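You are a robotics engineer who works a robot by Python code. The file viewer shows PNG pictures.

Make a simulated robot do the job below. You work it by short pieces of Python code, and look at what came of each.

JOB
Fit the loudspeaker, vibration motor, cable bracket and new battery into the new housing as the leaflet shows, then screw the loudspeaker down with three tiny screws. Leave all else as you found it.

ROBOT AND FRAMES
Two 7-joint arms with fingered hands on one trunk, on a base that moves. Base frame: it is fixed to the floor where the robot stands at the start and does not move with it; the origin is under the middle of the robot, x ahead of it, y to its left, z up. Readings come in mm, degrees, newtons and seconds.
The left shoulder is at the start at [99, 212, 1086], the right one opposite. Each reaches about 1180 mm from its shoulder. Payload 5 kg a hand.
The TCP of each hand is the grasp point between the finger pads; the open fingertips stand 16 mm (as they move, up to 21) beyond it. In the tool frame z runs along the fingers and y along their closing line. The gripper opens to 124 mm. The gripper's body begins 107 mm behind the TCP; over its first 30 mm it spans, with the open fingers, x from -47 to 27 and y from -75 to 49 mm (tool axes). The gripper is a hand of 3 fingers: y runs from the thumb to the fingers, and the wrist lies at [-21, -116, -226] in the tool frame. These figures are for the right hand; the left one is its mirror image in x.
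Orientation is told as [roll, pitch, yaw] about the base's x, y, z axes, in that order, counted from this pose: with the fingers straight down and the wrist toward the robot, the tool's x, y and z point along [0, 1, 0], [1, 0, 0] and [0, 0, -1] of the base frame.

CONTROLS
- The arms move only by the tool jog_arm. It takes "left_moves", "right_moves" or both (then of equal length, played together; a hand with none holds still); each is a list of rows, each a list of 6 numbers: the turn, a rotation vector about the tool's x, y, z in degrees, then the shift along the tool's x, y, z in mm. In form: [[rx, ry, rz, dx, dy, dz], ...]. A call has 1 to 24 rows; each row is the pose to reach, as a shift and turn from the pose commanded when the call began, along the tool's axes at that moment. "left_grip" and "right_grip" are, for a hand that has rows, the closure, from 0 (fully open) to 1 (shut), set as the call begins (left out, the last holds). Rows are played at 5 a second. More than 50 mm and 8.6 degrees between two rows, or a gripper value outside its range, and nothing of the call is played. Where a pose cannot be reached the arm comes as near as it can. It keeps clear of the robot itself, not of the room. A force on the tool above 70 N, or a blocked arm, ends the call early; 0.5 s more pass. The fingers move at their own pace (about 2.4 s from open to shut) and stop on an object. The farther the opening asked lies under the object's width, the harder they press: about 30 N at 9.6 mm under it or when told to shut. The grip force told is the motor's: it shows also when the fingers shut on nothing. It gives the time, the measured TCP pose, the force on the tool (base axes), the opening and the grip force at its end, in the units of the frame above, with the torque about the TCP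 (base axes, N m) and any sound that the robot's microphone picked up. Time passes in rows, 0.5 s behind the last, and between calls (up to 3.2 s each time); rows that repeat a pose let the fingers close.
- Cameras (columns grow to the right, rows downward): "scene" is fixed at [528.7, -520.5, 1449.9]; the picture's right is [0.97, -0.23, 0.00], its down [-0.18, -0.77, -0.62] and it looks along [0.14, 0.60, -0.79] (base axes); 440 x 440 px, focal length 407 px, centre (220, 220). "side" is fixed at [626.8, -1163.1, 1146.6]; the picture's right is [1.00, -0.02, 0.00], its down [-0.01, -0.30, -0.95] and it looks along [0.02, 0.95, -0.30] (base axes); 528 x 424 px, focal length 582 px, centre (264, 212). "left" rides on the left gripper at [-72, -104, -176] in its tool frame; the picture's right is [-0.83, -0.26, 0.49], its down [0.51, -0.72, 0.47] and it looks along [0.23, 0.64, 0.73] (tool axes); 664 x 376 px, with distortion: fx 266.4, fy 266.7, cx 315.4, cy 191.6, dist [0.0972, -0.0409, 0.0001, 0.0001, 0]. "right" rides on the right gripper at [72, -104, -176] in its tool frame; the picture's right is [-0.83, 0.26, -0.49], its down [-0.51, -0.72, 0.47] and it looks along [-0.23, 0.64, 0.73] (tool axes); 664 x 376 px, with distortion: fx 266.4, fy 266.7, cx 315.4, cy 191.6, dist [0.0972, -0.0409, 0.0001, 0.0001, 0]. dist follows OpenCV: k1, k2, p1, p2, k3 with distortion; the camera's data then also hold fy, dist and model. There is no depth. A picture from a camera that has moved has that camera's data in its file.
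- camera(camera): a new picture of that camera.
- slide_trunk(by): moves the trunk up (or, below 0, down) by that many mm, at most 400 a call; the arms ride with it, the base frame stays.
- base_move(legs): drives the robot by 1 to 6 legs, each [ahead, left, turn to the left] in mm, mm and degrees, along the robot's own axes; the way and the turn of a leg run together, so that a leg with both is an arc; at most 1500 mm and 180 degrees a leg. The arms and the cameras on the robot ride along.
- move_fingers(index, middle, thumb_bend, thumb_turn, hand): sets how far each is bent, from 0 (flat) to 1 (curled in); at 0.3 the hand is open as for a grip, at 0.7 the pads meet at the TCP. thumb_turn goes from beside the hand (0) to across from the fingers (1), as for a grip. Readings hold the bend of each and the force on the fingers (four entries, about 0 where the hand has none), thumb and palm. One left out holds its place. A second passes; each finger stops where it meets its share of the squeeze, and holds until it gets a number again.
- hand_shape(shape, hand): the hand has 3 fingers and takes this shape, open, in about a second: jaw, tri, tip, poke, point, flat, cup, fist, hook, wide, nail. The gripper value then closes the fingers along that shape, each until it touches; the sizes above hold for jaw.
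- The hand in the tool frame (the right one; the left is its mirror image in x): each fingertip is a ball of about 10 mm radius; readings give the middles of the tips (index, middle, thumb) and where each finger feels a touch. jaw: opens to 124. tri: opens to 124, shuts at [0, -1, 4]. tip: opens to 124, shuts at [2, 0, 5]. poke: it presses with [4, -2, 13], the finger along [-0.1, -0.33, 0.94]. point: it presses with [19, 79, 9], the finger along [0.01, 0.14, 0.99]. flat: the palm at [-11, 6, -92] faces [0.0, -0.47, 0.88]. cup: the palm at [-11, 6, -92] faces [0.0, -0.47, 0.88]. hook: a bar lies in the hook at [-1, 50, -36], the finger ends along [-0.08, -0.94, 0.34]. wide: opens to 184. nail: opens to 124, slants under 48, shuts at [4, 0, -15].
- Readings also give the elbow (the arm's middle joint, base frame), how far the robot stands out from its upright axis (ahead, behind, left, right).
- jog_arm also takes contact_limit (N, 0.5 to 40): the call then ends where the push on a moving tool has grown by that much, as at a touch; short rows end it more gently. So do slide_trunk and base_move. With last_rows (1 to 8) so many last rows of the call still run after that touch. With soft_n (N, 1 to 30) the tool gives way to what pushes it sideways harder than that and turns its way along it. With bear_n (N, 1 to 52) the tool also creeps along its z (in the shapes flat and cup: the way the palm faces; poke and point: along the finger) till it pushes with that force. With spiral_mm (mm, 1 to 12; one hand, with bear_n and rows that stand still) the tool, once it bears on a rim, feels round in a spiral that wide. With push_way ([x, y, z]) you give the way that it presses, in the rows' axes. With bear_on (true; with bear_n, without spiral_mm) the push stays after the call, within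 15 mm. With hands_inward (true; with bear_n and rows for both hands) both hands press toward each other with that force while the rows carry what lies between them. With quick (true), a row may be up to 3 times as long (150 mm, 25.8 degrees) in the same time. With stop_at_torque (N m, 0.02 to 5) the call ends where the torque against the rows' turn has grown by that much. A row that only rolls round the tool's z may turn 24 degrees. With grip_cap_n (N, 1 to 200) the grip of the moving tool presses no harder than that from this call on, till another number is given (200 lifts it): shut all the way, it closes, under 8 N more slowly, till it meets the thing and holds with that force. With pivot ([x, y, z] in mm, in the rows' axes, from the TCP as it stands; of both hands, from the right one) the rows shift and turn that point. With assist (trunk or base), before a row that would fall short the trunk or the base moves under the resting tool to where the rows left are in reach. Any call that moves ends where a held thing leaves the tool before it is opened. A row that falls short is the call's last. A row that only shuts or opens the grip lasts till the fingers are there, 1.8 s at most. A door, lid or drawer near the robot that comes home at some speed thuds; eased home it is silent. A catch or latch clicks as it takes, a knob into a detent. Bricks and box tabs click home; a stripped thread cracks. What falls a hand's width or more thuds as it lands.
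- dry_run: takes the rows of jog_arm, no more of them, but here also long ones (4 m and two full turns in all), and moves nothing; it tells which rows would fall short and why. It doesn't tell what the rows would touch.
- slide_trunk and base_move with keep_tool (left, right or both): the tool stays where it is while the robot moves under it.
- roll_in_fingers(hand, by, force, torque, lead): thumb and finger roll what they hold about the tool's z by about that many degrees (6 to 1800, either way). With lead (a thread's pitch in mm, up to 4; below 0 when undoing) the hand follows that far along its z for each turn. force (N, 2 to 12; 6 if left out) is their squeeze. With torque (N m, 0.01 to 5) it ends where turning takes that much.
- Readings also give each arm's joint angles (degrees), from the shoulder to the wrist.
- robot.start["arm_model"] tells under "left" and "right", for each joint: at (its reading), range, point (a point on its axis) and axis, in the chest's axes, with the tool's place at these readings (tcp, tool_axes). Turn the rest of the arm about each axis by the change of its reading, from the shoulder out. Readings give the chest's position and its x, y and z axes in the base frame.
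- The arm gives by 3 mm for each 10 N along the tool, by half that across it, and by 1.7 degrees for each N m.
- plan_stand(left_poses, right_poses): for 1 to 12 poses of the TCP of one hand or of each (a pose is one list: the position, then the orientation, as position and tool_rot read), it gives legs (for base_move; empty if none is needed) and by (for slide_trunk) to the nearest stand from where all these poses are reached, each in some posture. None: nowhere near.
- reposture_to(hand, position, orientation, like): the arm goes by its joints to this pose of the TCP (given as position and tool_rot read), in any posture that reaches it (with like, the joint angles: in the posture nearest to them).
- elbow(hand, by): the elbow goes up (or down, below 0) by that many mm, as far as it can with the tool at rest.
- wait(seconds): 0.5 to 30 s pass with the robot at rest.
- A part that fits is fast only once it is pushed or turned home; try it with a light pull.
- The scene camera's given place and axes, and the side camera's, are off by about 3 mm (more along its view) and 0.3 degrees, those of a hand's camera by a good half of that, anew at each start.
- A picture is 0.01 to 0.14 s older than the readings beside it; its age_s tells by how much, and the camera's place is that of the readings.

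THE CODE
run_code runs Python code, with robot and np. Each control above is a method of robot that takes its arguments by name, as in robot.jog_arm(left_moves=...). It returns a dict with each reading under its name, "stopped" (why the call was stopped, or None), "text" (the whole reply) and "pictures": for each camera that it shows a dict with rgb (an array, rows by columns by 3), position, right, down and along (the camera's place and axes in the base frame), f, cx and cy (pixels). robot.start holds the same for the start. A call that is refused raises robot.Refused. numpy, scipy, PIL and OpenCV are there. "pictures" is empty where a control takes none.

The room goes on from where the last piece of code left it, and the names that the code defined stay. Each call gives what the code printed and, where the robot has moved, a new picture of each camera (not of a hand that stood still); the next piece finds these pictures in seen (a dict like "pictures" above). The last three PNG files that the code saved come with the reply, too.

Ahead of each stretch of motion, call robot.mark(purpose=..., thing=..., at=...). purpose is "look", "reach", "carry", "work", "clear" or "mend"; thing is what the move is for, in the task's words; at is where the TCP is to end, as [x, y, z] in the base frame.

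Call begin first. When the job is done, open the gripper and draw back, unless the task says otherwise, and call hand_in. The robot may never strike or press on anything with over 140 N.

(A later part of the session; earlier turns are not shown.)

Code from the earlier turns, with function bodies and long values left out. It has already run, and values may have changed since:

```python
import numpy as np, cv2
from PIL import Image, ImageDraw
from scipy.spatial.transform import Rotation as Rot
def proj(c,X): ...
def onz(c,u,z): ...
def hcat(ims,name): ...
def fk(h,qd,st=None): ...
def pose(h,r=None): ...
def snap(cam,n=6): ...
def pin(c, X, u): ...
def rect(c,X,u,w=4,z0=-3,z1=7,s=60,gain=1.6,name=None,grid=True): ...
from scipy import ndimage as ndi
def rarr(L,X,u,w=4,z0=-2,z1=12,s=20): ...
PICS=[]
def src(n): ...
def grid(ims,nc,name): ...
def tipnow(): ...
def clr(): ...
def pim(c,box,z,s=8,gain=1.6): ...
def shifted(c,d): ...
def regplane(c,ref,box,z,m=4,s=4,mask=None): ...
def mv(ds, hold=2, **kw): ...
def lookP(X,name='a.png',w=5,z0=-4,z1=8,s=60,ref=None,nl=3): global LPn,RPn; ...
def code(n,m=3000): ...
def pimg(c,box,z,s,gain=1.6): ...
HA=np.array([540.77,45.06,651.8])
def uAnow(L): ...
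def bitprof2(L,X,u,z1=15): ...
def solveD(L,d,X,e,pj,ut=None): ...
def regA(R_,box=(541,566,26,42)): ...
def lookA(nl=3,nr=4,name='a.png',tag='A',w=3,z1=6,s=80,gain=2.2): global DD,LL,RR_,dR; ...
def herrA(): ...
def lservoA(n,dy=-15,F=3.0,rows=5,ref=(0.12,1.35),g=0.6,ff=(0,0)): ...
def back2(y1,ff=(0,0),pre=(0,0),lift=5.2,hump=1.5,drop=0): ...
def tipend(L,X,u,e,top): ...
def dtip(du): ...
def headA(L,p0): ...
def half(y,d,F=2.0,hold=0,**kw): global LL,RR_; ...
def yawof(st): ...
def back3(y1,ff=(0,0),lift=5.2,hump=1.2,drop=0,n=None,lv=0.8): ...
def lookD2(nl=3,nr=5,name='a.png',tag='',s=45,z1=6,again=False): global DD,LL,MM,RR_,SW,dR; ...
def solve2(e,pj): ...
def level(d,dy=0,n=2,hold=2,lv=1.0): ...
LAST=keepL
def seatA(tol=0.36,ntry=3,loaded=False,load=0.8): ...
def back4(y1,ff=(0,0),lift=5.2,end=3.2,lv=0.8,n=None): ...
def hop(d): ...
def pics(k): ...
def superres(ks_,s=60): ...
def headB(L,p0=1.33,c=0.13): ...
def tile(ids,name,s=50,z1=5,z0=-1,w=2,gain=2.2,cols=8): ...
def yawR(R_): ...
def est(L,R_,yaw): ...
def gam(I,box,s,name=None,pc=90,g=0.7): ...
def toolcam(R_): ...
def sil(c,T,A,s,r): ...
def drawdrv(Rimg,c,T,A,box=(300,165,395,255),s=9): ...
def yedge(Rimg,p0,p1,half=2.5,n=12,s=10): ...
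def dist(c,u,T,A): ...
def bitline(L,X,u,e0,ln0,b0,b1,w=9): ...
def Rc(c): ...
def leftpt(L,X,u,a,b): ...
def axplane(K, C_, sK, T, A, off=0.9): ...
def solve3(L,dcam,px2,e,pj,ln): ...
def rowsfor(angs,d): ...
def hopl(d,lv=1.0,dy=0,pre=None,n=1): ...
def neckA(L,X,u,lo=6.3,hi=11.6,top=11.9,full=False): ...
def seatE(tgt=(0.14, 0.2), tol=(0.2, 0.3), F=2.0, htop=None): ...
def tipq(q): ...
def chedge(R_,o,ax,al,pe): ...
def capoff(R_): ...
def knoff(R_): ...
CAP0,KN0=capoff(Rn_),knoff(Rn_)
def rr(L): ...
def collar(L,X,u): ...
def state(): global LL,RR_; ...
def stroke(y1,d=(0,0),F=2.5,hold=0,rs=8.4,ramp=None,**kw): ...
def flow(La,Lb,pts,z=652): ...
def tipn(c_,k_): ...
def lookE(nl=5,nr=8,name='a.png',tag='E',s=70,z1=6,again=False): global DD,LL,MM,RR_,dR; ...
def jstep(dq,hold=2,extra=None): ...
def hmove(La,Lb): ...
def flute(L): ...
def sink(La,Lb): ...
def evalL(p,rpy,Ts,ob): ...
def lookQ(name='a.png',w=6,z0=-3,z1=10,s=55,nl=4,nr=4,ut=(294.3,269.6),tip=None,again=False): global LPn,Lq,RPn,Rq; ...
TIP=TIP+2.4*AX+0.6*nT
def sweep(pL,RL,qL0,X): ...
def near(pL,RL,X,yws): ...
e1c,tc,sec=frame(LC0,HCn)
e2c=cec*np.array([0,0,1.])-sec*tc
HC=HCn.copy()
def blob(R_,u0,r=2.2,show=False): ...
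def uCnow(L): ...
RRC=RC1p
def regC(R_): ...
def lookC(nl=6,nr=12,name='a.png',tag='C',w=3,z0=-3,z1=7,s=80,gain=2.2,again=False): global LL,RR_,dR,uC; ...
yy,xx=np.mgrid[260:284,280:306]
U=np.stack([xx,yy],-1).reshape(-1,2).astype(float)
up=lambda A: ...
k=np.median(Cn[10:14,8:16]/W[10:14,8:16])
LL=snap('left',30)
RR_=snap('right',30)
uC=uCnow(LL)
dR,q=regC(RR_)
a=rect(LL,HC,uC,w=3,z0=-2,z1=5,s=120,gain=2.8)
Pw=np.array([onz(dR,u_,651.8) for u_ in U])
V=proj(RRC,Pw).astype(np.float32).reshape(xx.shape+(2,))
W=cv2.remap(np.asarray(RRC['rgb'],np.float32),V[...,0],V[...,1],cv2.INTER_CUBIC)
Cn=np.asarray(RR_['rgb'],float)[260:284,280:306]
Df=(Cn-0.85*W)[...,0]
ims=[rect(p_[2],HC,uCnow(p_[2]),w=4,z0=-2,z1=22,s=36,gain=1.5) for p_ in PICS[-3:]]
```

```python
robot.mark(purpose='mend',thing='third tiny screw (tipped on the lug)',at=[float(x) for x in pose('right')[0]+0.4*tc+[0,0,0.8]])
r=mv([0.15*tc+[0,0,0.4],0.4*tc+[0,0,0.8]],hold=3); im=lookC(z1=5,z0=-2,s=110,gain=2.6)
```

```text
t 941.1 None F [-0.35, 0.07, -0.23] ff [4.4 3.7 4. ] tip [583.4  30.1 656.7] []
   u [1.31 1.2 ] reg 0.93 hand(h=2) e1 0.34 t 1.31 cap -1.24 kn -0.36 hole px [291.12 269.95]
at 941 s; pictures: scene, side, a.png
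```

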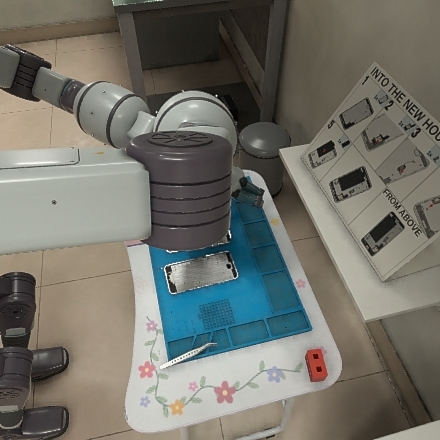

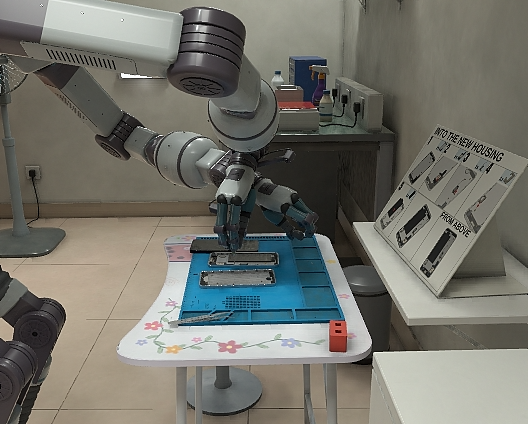

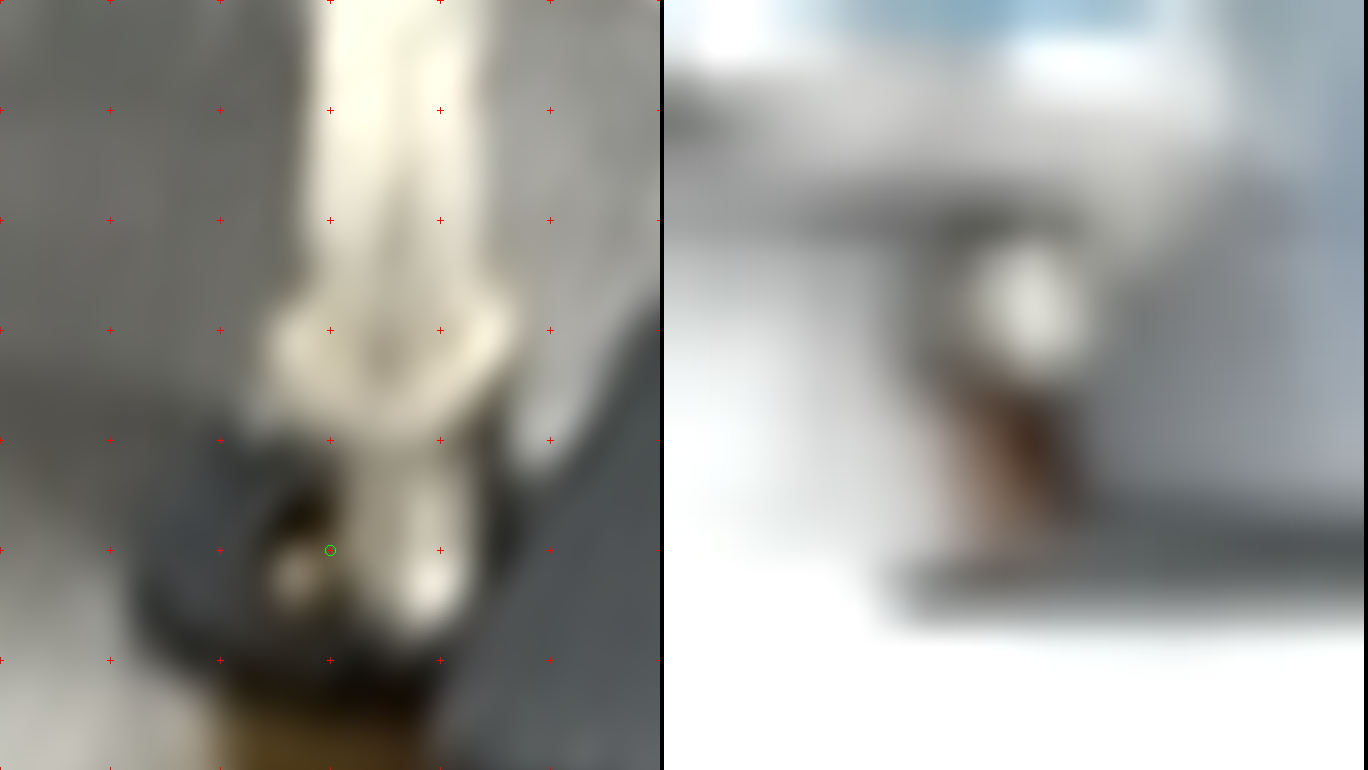

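```python
D=solveD(LL,dR,HC,0.57,1.8,np.array([293.05,270.15])); dP,_=regC(PICS[-3][3]); D0=solveD(LL,dP,HC,0.03,2.93,np.array([293.05,270.15]))
robot.mark(purpose='carry',thing='third tiny screw into the loudspeaker hole',at=[float(x) for x in pose('right')[0]-0.5*e1c-0.7*tc])
r=mv([-0.25*e1c-0.35*tc,-0.5*e1c-0.7*tc],hold=3); im=lookC(z1=5,z0=-2,s=110,gain=2.6); print(r['right_joint angles'])
```

```text
e1 0.57 proj 1.80 | t 1.17 h 3.08 xy [-0.86  0.98] res [-0.52  0.55] px/mm [0.6  0.55]
   e1 0.03 proj 2.93 | t -0.58 h 3.20 xy [ 0.13 -0.57] res [-0.53  0.56] px/mm [0.6  0.56]
t 942.2 None F [-0.43, -0.18, -0.45] ff [4.4 3.9 3.9] tip [584.6  28.4 656.4] []
   u [1.37 0.91] reg 0.94 hand(h=2) e1 -0.27 t -0.19 cap -1.81 kn -0.33 hole px [292.25 271.32]
[113.4, 2.9, -116.6, 85.0, 97.0, -107.3, -161.4]
at 942 s; pictures: scene, side, a.png
```

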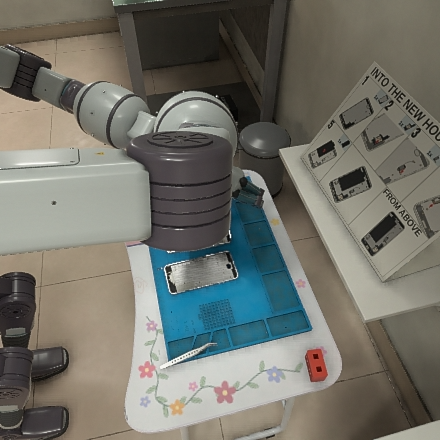

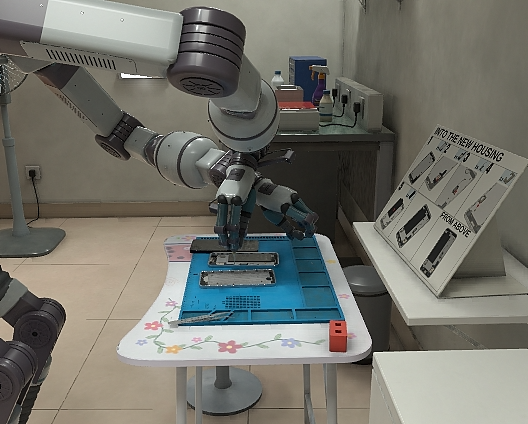

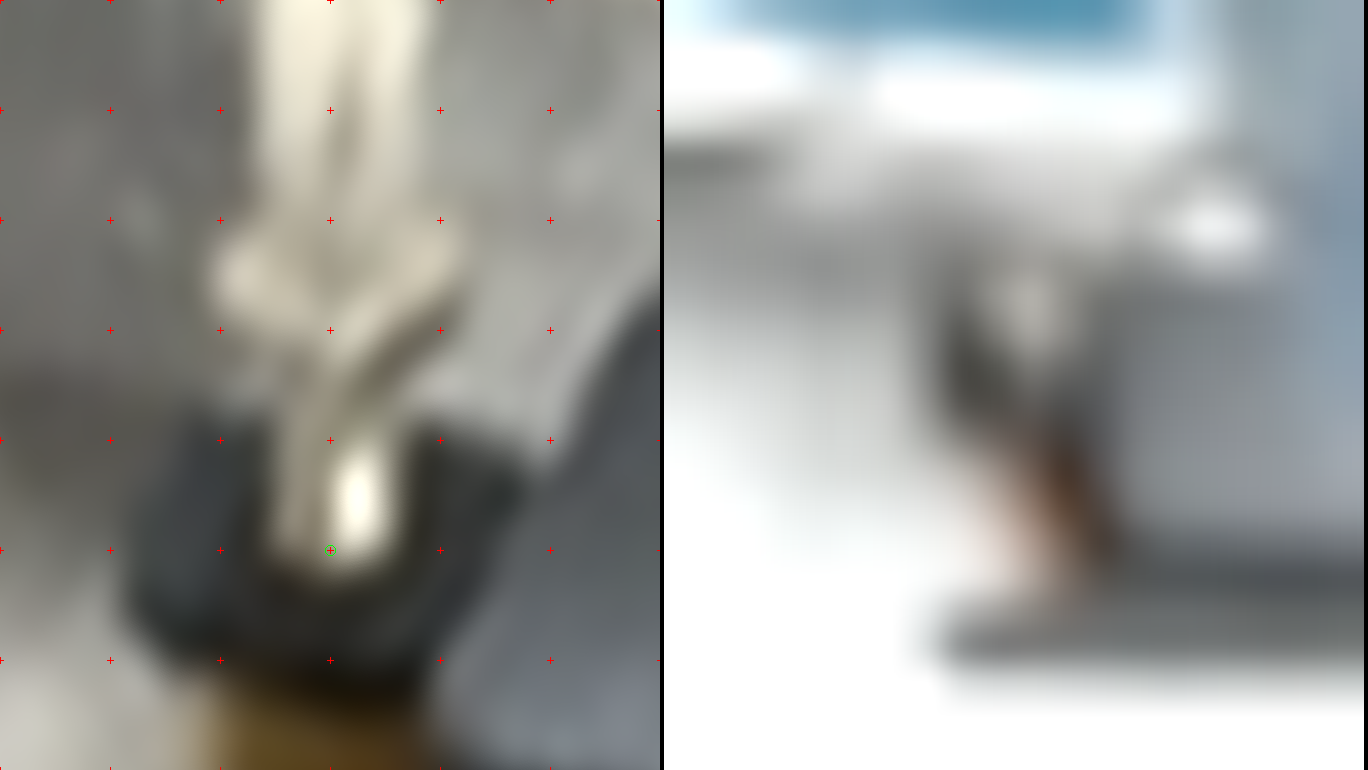

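```python
LL=snap('left',30); uC=uCnow(LL)
def at_(L,e,p,**kw):
    u=uCnow(L); c=pin(L,HC,u); return rect(L,HC,proj(c,HC+e*e1c+p*e2c),w=2,z0=-4,z1=2,s=110,gain=kw.get('gain',2.0))
cs=[p_ for p_ in PICS if p_[1]=='C']; print([p_[0] for p_ in cs])
hcat([at_(cs[1][2],0.03,2.93),at_(cs[3][2],0.57,1.8),at_(LL,0.08,2.52)],'a.png')
```

```text
[937.6, 938.7, 939.8, 941.1, 942.2]
at 942 s; pictures: a.png
```

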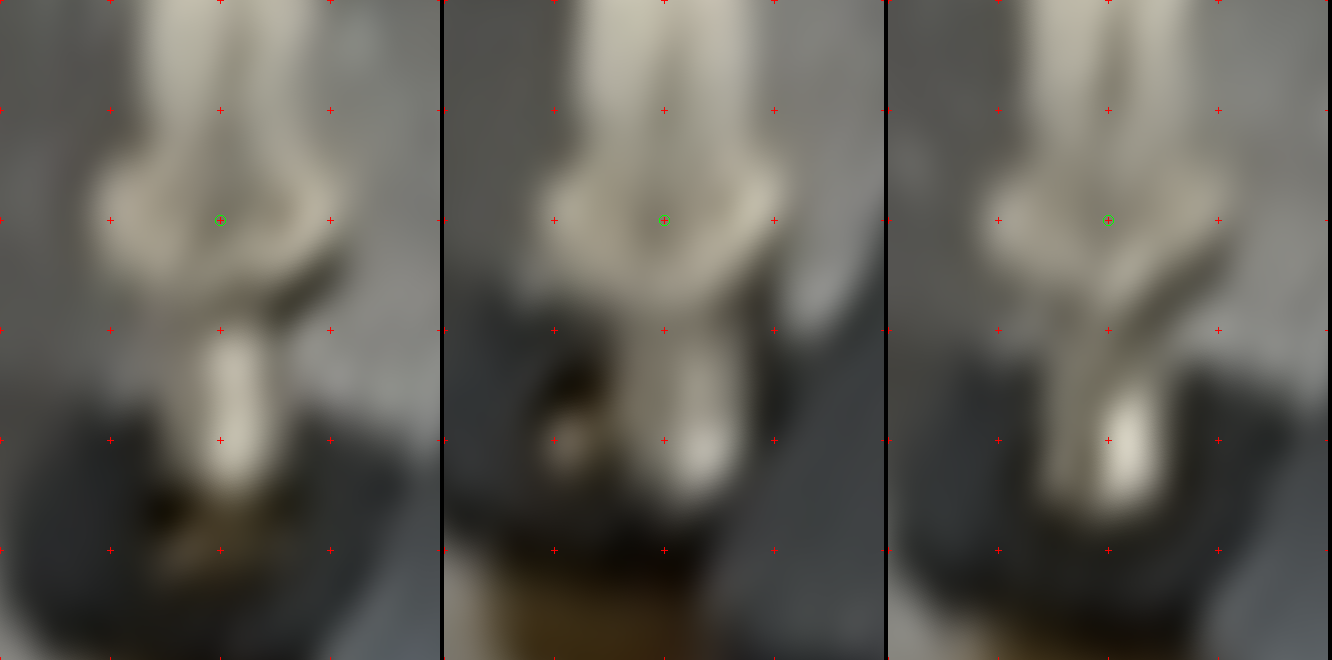

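```python
r=mv([0.18*tc,0.35*tc+[0,0,-0.1]],hold=3); im=lookC(nl=12,z1=5,z0=-2,s=110,gain=2.4); print(r['right_joint angles'])
```

```text
t 943.4 None F [0.26, 0.01, -0.16] ff [4.3 3.8 4. ] tip [584.   30.7 655.8] []
   u [1.2  1.01] reg 0.94 hand(h=2) e1 -0.81 t 0.95 cap -1.97 kn -0.41 hole px [292.29 270.07]
[113.3, 2.7, -116.5, 84.8, 97.0, -107.3, -161.4]
at 944 s; pictures: scene, side, a.png
```

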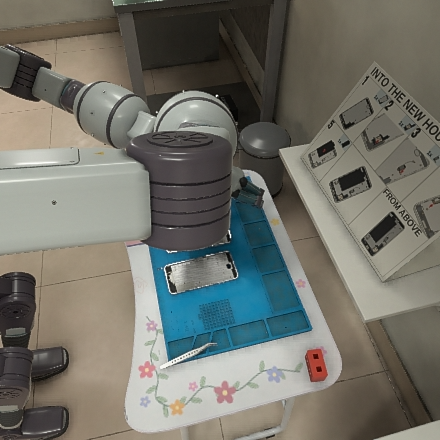

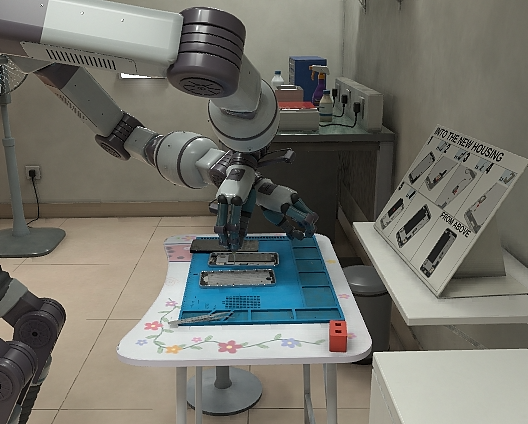

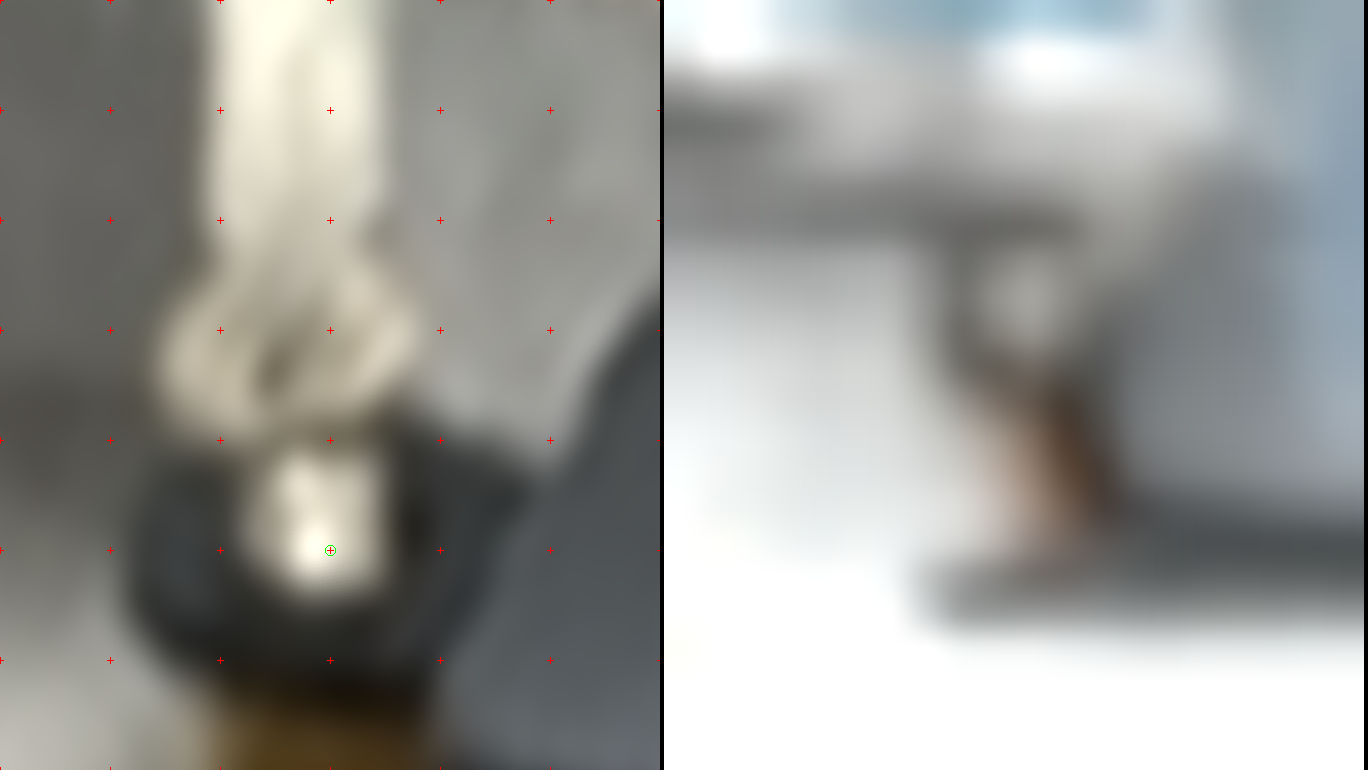

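```python
def jac():
    q=np.array(LAST['right_joint angles']); p0,R0_=fk('right',q)[:2]; J=[]
    for i in range(7):
        d=np.zeros(7); d[i]=0.01; p1,R1=fk('right',q+d)[:2]; J.append(np.r_[(p1+R1@TIP-p0-R0_@TIP),Rot.from_matrix(R1@R0_.T).as_rotvec(degrees=True)]/0.01)
    return np.array(J).T
J=jac(); B=np.array([e1c,tc,[0,0,1.]]); print('tip (e1,t,z) per 0.1 deg'); print((B@J[:3]*0.1).T.round(2)); Jp=np.linalg.pinv(J)
print('dq per mm e1,t,z'); print((Jp[:,:3]@B.T).T.round(3))
for cmd,obs in (((0,2.6,-1),(0.15,2.95,-1.2)),((-0.05,0.3,-1.15),(-0.07,0,-1.05)),((0,0.45,-0.65),(-0.15,0.65,-0.6)),((0,0.4,0.8),(0.6,1.1,0.5)),((-0.5,-0.7,0),(-0.5,-1.5,-0.2)),((0,0.35,-0.1),(-0.48,1.1,-0.1))):
    print(cmd,(Jp[:,:3]@B.T@np.array(cmd)).round(3),'err',(np.array(obs)-cmd).round(2))
```

```text
tip (e1,t,z) per 0.1 deg
[[-0.9  -0.25  0.88]
 [-0.14 -1.07 -0.05]
 [-0.31  0.75  0.46]
 [ 0.65  0.34  0.03]
 [ 0.47  0.2   0.04]
 [-0.14  0.41 -0.27]
 [-0.09 -0.1   0.03]]
dq per mm e1,t,z
[[-0.    0.05 -0.    0.17  0.02  0.02  0.13]
 [-0.02 -0.1   0.02 -0.07  0.03 -0.02  0.04]
 [ 0.07  0.03  0.04  0.08  0.06 -0.05  0.03]]
(0, 2.6, -1) [-0.14 -0.28  0.02 -0.25  0.03 -0.    0.07] err [ 0.15  0.35 -0.2 ]
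(-0.05, 0.3, -1.15) [-0.09 -0.07 -0.04 -0.12 -0.06  0.05 -0.03] err [-0.02 -0.3   0.1 ]
(0, 0.45, -0.65) [-0.06 -0.06 -0.02 -0.08 -0.02  0.02 -0.  ] err [-0.15  0.2   0.05]
(0, 0.4, 0.8) [ 0.05 -0.02  0.04  0.04  0.06 -0.05  0.04] err [ 0.6  0.7 -0.3]
(-0.5, -0.7, 0) [ 0.02  0.04 -0.01 -0.04 -0.03  0.   -0.09] err [ 0.  -0.8 -0.2]
(0, 0.35, -0.1) [-0.02 -0.04  0.   -0.03  0.01 -0.    0.01] err [-0.48  0.75  0.  ]
at 944 s; pictures: none, as the robot has not moved
```

```python
r=mv([0.1*e1c+[0,0,-0.35],0.22*e1c-0.05*tc+[0,0,-0.7]],hold=3); im=lookC(nl=12,z1=5,z0=-2,s=110,gain=2.4); print(r['right_joint angles'])
```

```text
t 944.7 None F [-0.01, 0.33, -0.47] ff [4.5 3.8 4. ] tip [584.   30.6 655.8] []
   u [1.2  0.89] reg 0.94 hand(h=2) e1 -0.85 t 0.88 cap -1.55 kn -0.45 hole px [292.35 270.11]
[113.3, 2.7, -116.5, 84.8, 97.0, -107.3, -161.4]
at 945 s; pictures: scene, side, a.png
```

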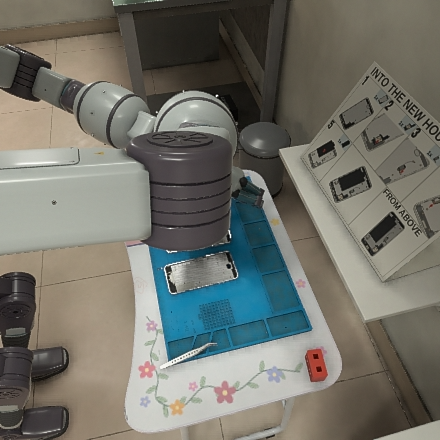

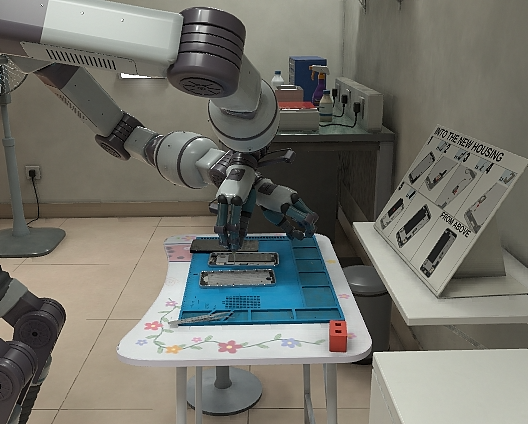

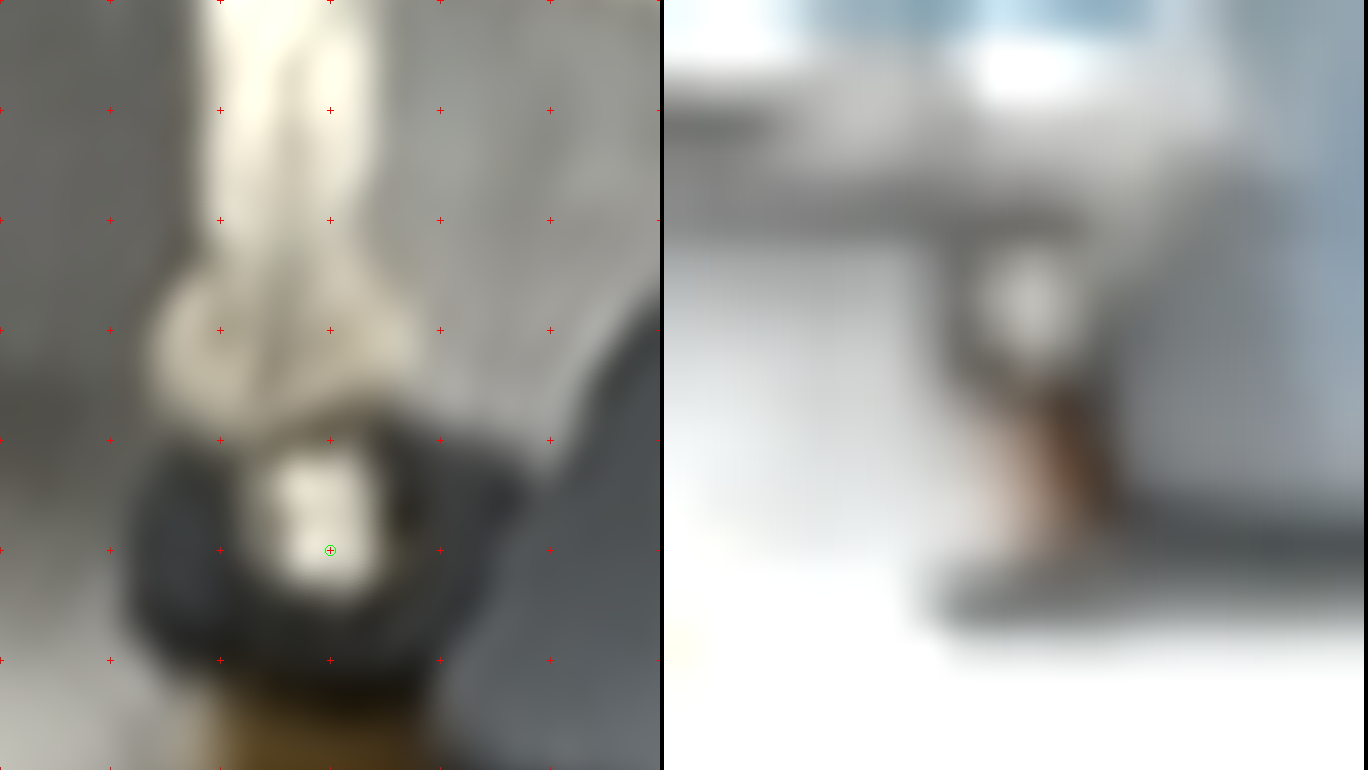

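```python
r=mv([0.1*e1c+[0,0,-0.25],0.2*e1c-0.03*tc+[0,0,-0.5]],hold=3); im=lookC(nl=12,z1=5,z0=-2,s=110,gain=2.4); print(r['right_joint angles'])
```

```text
t 945.8 None F [-0.82, -0.17, 0.21] ff [4.4 3.9 4. ] tip [582.7  28.6 655. ] []
   u [-2.04  2.54] reg 0.92 hand(h=2) e1 0.03 t 0.87 cap -0.87 kn -0.44 hole px [291.56 270.33]
[113.3, 2.8, -116.6, 84.9, 96.9, -107.3, -161.5]
at 958 s; pictures: scene, side, a.png
```

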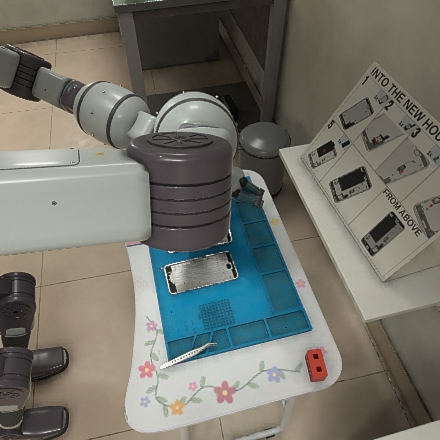

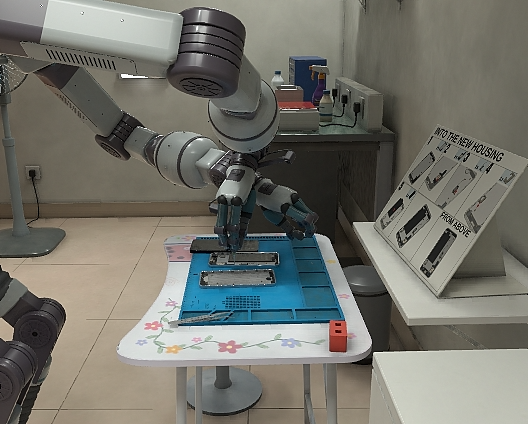

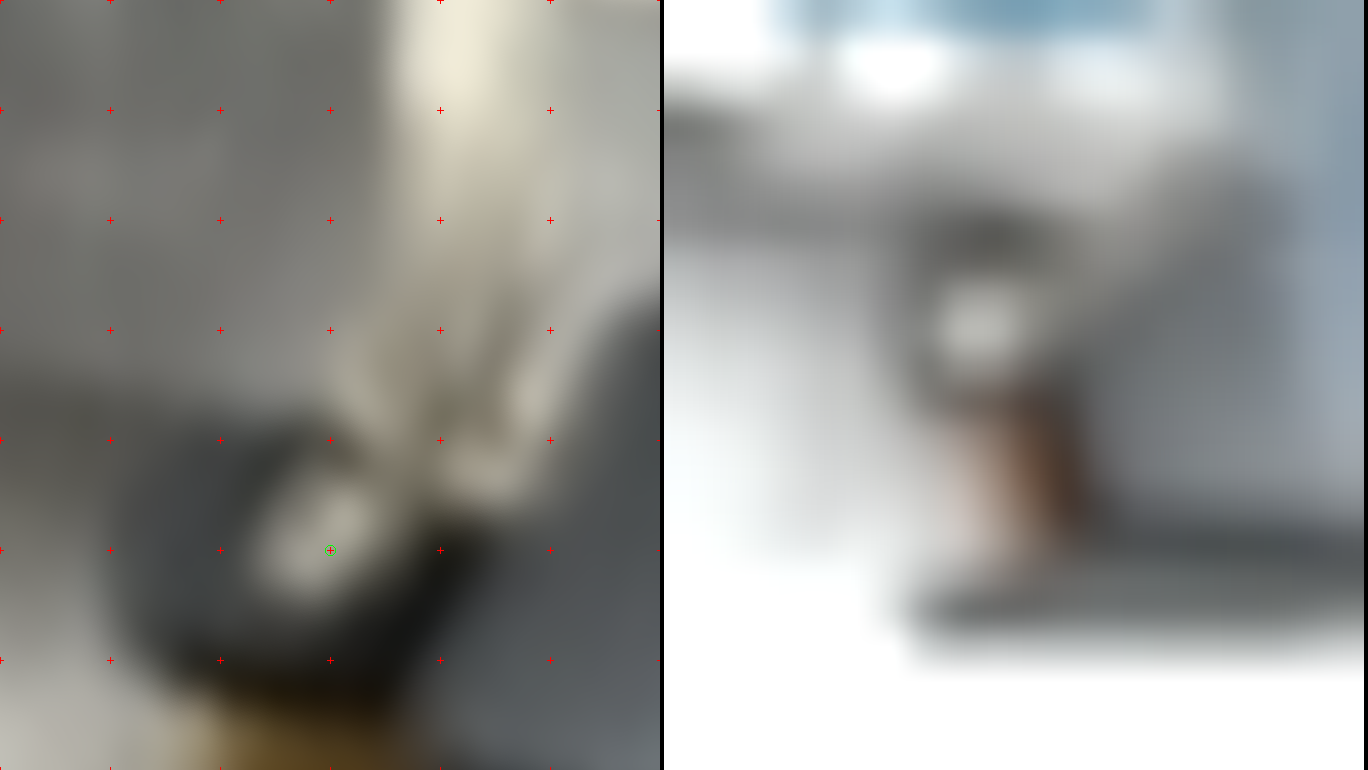

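```python
im=lookC(nl=3,nr=3,z1=5,z0=-2,s=110,gain=2.4); print(LAST['t'],LAST['right_wrist_force'],LAST['left_wrist_force'],LAST['left_position'],LAST['left_tool_rot'],LAST['right_joint angles'],LAST['right_finger forces'],tipnow())
rect(LL,HC,uC,w=8,z0=-6,z1=22,s=34,gain=1.5,name='b.png')
```

```text
u [-2.97  2.94] reg 0.92 hand(h=2) e1 0.01 t 0.92 cap -0.78 kn -0.50 hole px [291.56 270.28]
945.8 [-0.7, -0.1, 0.4] [0.4, 0.7, -0.5] [755.9, 100.0, 689.3] [32.1, -26.5, -61.3] [113.3, 2.8, -116.6, 84.9, 96.9, -107.3, -161.5] [4.4, 3.9, 0.1, 0.1, 4.0, 0.0] [582.73  28.62 654.99]
at 965 s; pictures: a.png, b.png
```

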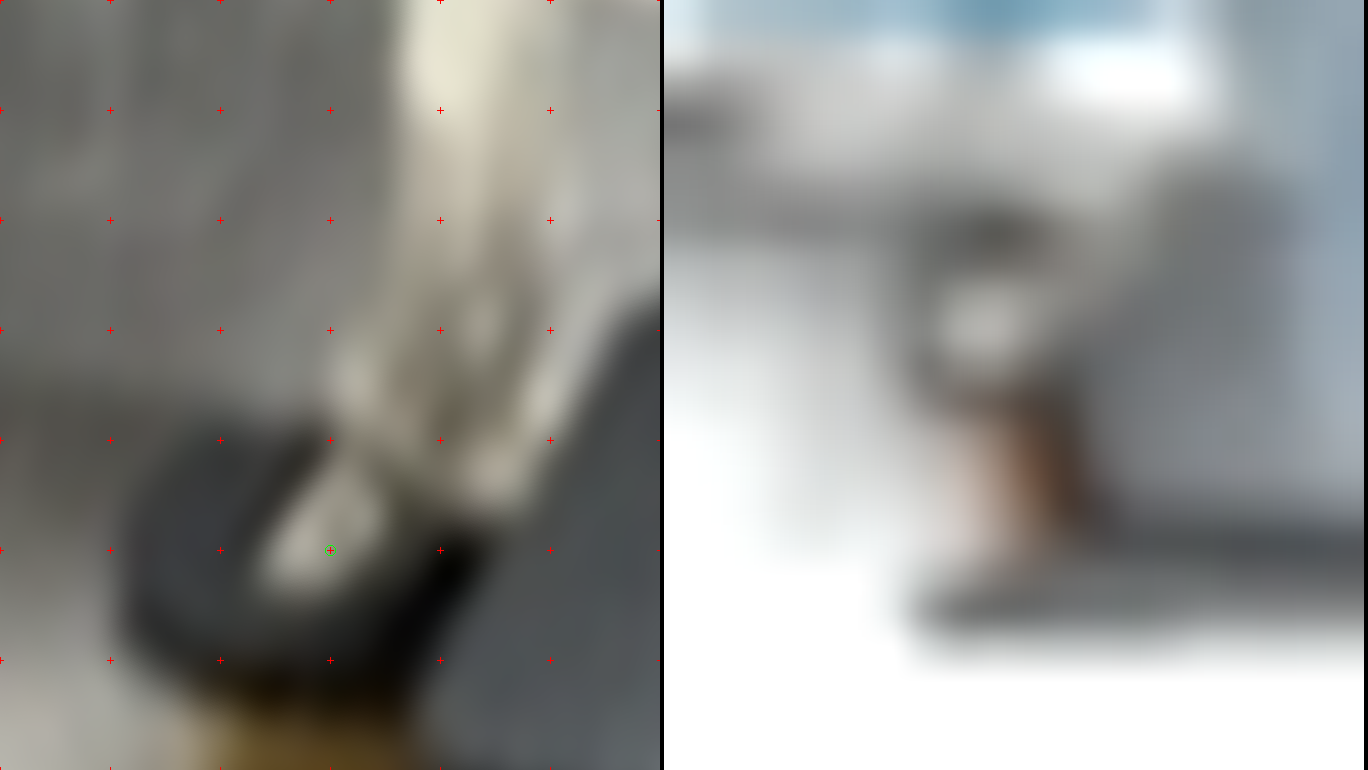

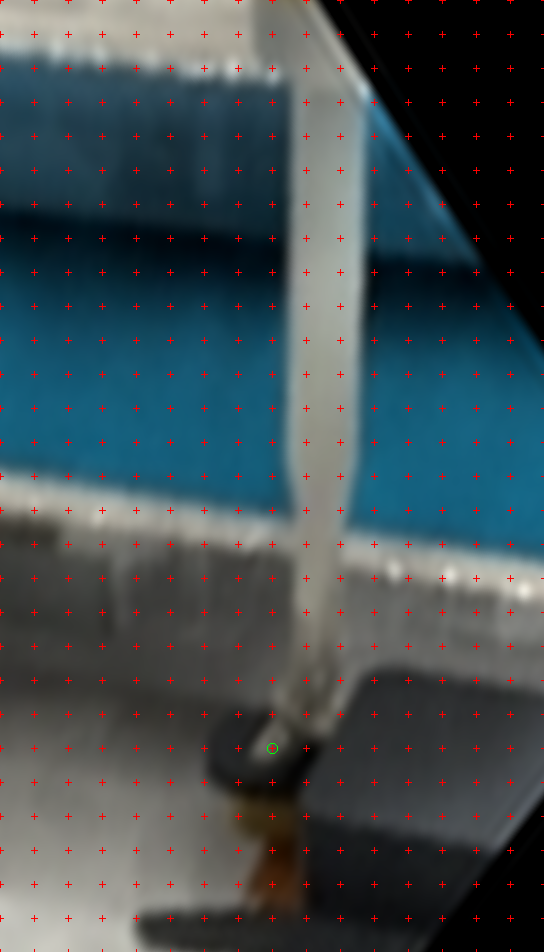

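```python
r=mv([-0.28*e1c-0.18*tc+[0,0,0.05],-0.55*e1c-0.35*tc+[0,0,0.1]],hold=3); im=lookC(nl=4,nr=4,z1=5,z0=-2,s=110,gain=2.4); print(r['right_joint angles'])
```

```text
t 969.7 None F [0.07, -0.43, 0.36] ff [4.7 4.2 4.2] tip [584.5  31.4 655.6] []
   u [-3.46  3.72] reg 0.93 hand(h=2) e1 -0.15 t 1.47 cap -1.30 kn -0.51 hole px [291.52 269.7 ]
[113.2, 2.7, -116.6, 84.7, 96.9, -107.3, -161.5]
at 974 s; pictures: scene, side, a.png
```

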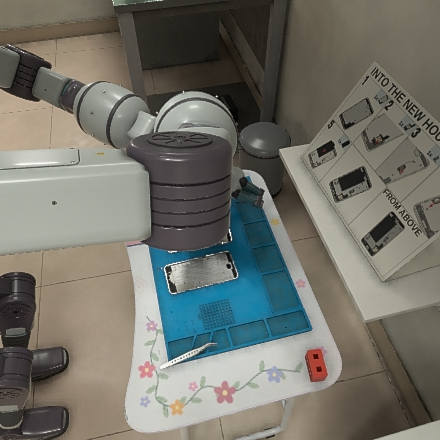

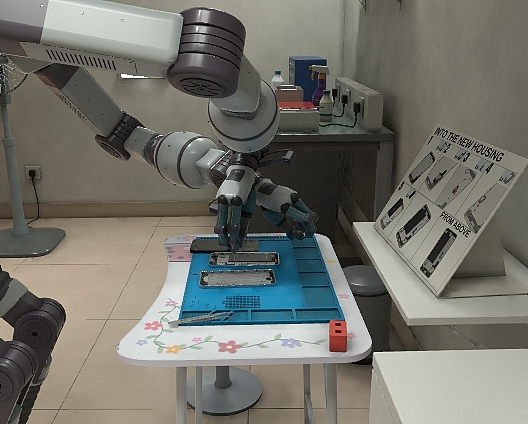

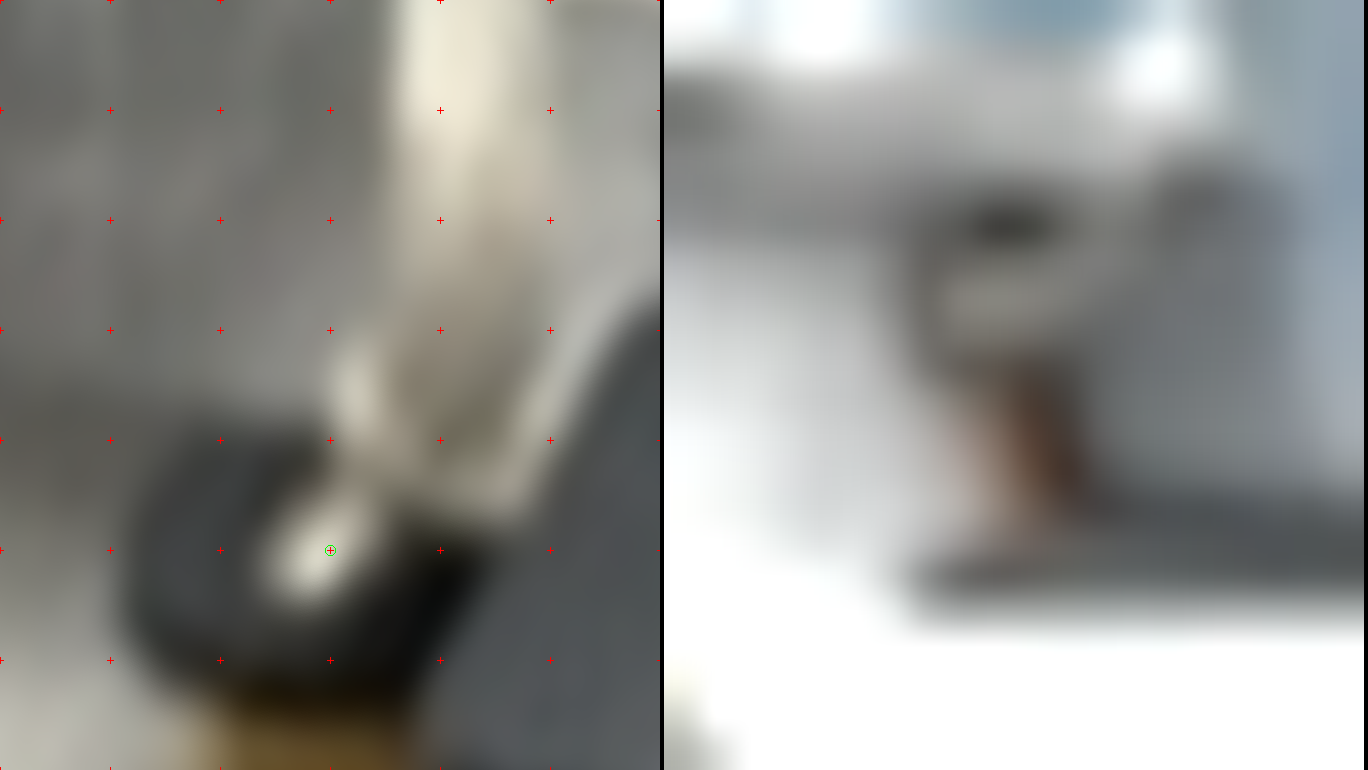

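```python
def bitC(L,u=None,show=False):
    u=uCnow(L) if u is None else u
    I,a,b=rarr(L,HC,u,w=6,z0=5,z1=20,s=20); g=ndi.gaussian_filter(I[...,0],(3,1)); gx=np.gradient(g,axis=1); out=[]
    rows=(b>12)&(b<17); pr=ndi.uniform_filter1d(g[rows].mean(0),40); c0=a[np.argmax(pr*(abs(a)<3.5))]
    for i in np.where((b>7.2)&(b<18.3))[0]:
        def pk(sg,lo,hi):
            y=sg*gx[i]*((a>lo)&(a<hi)); k=y.argmax(); w=np.clip(y-0.5*y[k],0,None)*(abs(a-a[k])<0.5); return (w*a).sum()/max(w.sum(),1e-6)
        l,r=pk(1,c0-1.8,c0-0.3),pk(-1,c0+0.3,c0+1.8); out.append((b[i],(l+r)/2,r-l))
    bb,c,w=np.array(out).T; k=np.polyfit(bb,c,1); best=None
    for s in np.arange(6.5,16,0.03):
        m=(bb>s-2.5)&(bb<s+3); f=np.clip((bb[m]-s)/2.0,-.5,.5); e=np.mean(np.minimum((1.78+0.62*f-w[m])**2,0.06))
        if best is None or e<best[0]: best=(e,s)
    if show: print(np.c_[bb,c,w][::10].round(2).T)
    return np.polyval(k,2.0),k[0],best[1]
for p_ in [p_ for p_ in PICS if p_[1]=='C']:
    e,ln,s=bitC(p_[2]); print(p_[0],'e1@2 %.2f lean %.4f neck %.2f  grip e1 %.2f'%(e,ln,s,e+ln*40))
bitC(LL,show=True)
```

```text
937.6 e1@2 0.02 lean 0.0221 neck 10.22  grip e1 0.90
938.7 e1@2 0.04 lean 0.0212 neck 9.32  grip e1 0.89
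939.8 e1@2 -0.59 lean 0.0405 neck 8.66  grip e1 1.03
941.1 e1@2 0.55 lean 0.0241 neck 8.24  grip e1 1.51
942.2 e1@2 0.06 lean 0.0222 neck 8.75  grip e1 0.94
943.4 e1@2 -0.38 lean 0.0207 neck 8.15  grip e1 0.45
944.7 e1@2 -0.41 lean 0.0191 neck 8.27  grip e1 0.35
945.8 e1@2 1.30 lean 0.0172 neck 7.61  grip e1 1.98
945.8 e1@2 1.33 lean 0.0211 neck 7.52  grip e1 2.18
969.7 e1@2 1.30 lean 0.0149 neck 7.28  grip e1 1.90
[[18.27 17.77 17.27 16.77 16.27 15.78 15.28 14.78 14.28 13.78 13.28 12.78 12.28 11.78 11.28 10.78 10.28  9.78  9.28  8.78  8.28  7.78  7.28]
 [ 1.54  1.54  1.52  1.53  1.52  1.51  1.5   1.48  1.49  1.48  1.48  1.47  1.47  1.46  1.45  1.43  1.41  1.41  1.4   1.4   1.4   1.4   1.39]
 [ 2.18  2.19  2.18  2.19  2.2   2.2   2.2   2.21  2.21  2.19  2.17  2.14  2.13  2.14  2.13  2.15  2.13  2.11  2.11  2.1   2.08  1.95  1.75]]
at 974 s; pictures: none, as the robot has not moved
```

```python
J=jac(); Nn=np.linalg.svd(J)[2][-1]; print('null',Nn.round(2)); Jt=B@J[:3]
from scipy.optimize import lsq_linear
def wristmove(d,keep={1:-0.005,3:-0.01,0:0.0},w=30):
    A=[Jt,Nn[None]*30,np.eye(7)*0.5]; y=[np.array(d,float),[0],np.zeros(7)]
    for i,v in keep.items(): A.append(np.eye(7)[i][None]*w); y.append([v*w])
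    dq=np.linalg.lstsq(np.vstack(A),np.concatenate(y),rcond=None)[0]; print('dq',dq.round(3),'tip',(Jt@dq).round(2),'rot',(J[3:]@dq).round(2)); return dq
dq=wristmove((-0.8,-0.6,0.3)); dq=wristmove((-0.8,-0.6,0.3),keep={1:-0.005,0:0.0}); dq=wristmove((-0.8,-0.6,0.3),keep={1:-0.005})
```

```text
null [ 0.41 -0.2  -0.56 -0.    0.49  0.49 -0.06]
dq [ 0.01 -0.   -0.01 -0.01  0.02  0.05  0.7 ] tip [-0.65 -0.51  0.06] rot [-0.15 -0.47 -0.51]
dq [ 0.   -0.01  0.02 -0.2   0.1  -0.07  0.04] tip [-0.79 -0.59  0.28] rot [-0.08 -0.01 -0.23]
dq [ 0.04 -0.01 -0.03 -0.05 -0.04 -0.02  0.01] tip [-0.8 -0.6  0.3] rot [-0.06 -0.1  -0.02]
at 974 s; pictures: none, as the robot has not moved
```

```python
r=jstep([[0,-0.003,0,-0.07,0,-0.06,0],[0,-0.006,0,-0.15,0,-0.09,0]],hold=3); im=lookC(nl=4,nr=4,z1=5,z0=-2,s=110,gain=2.4); print(np.round(bitC(LL),3))
```

```text
expect [ 1.02 -0.57  0.2 ]
t 979.2 [113.3, 2.8, -116.6, 84.8, 96.9, -107.3, -161.6] [-0.02, -0.04, -0.21]
   u [-5.08  4.31] reg 0.93 hand(h=2) e1 -0.22 t 0.78 cap -0.99 kn -0.44 hole px [291.83 270.37]
[1.32 0.01 7.58]
at 983 s; pictures: scene, side, a.png
```

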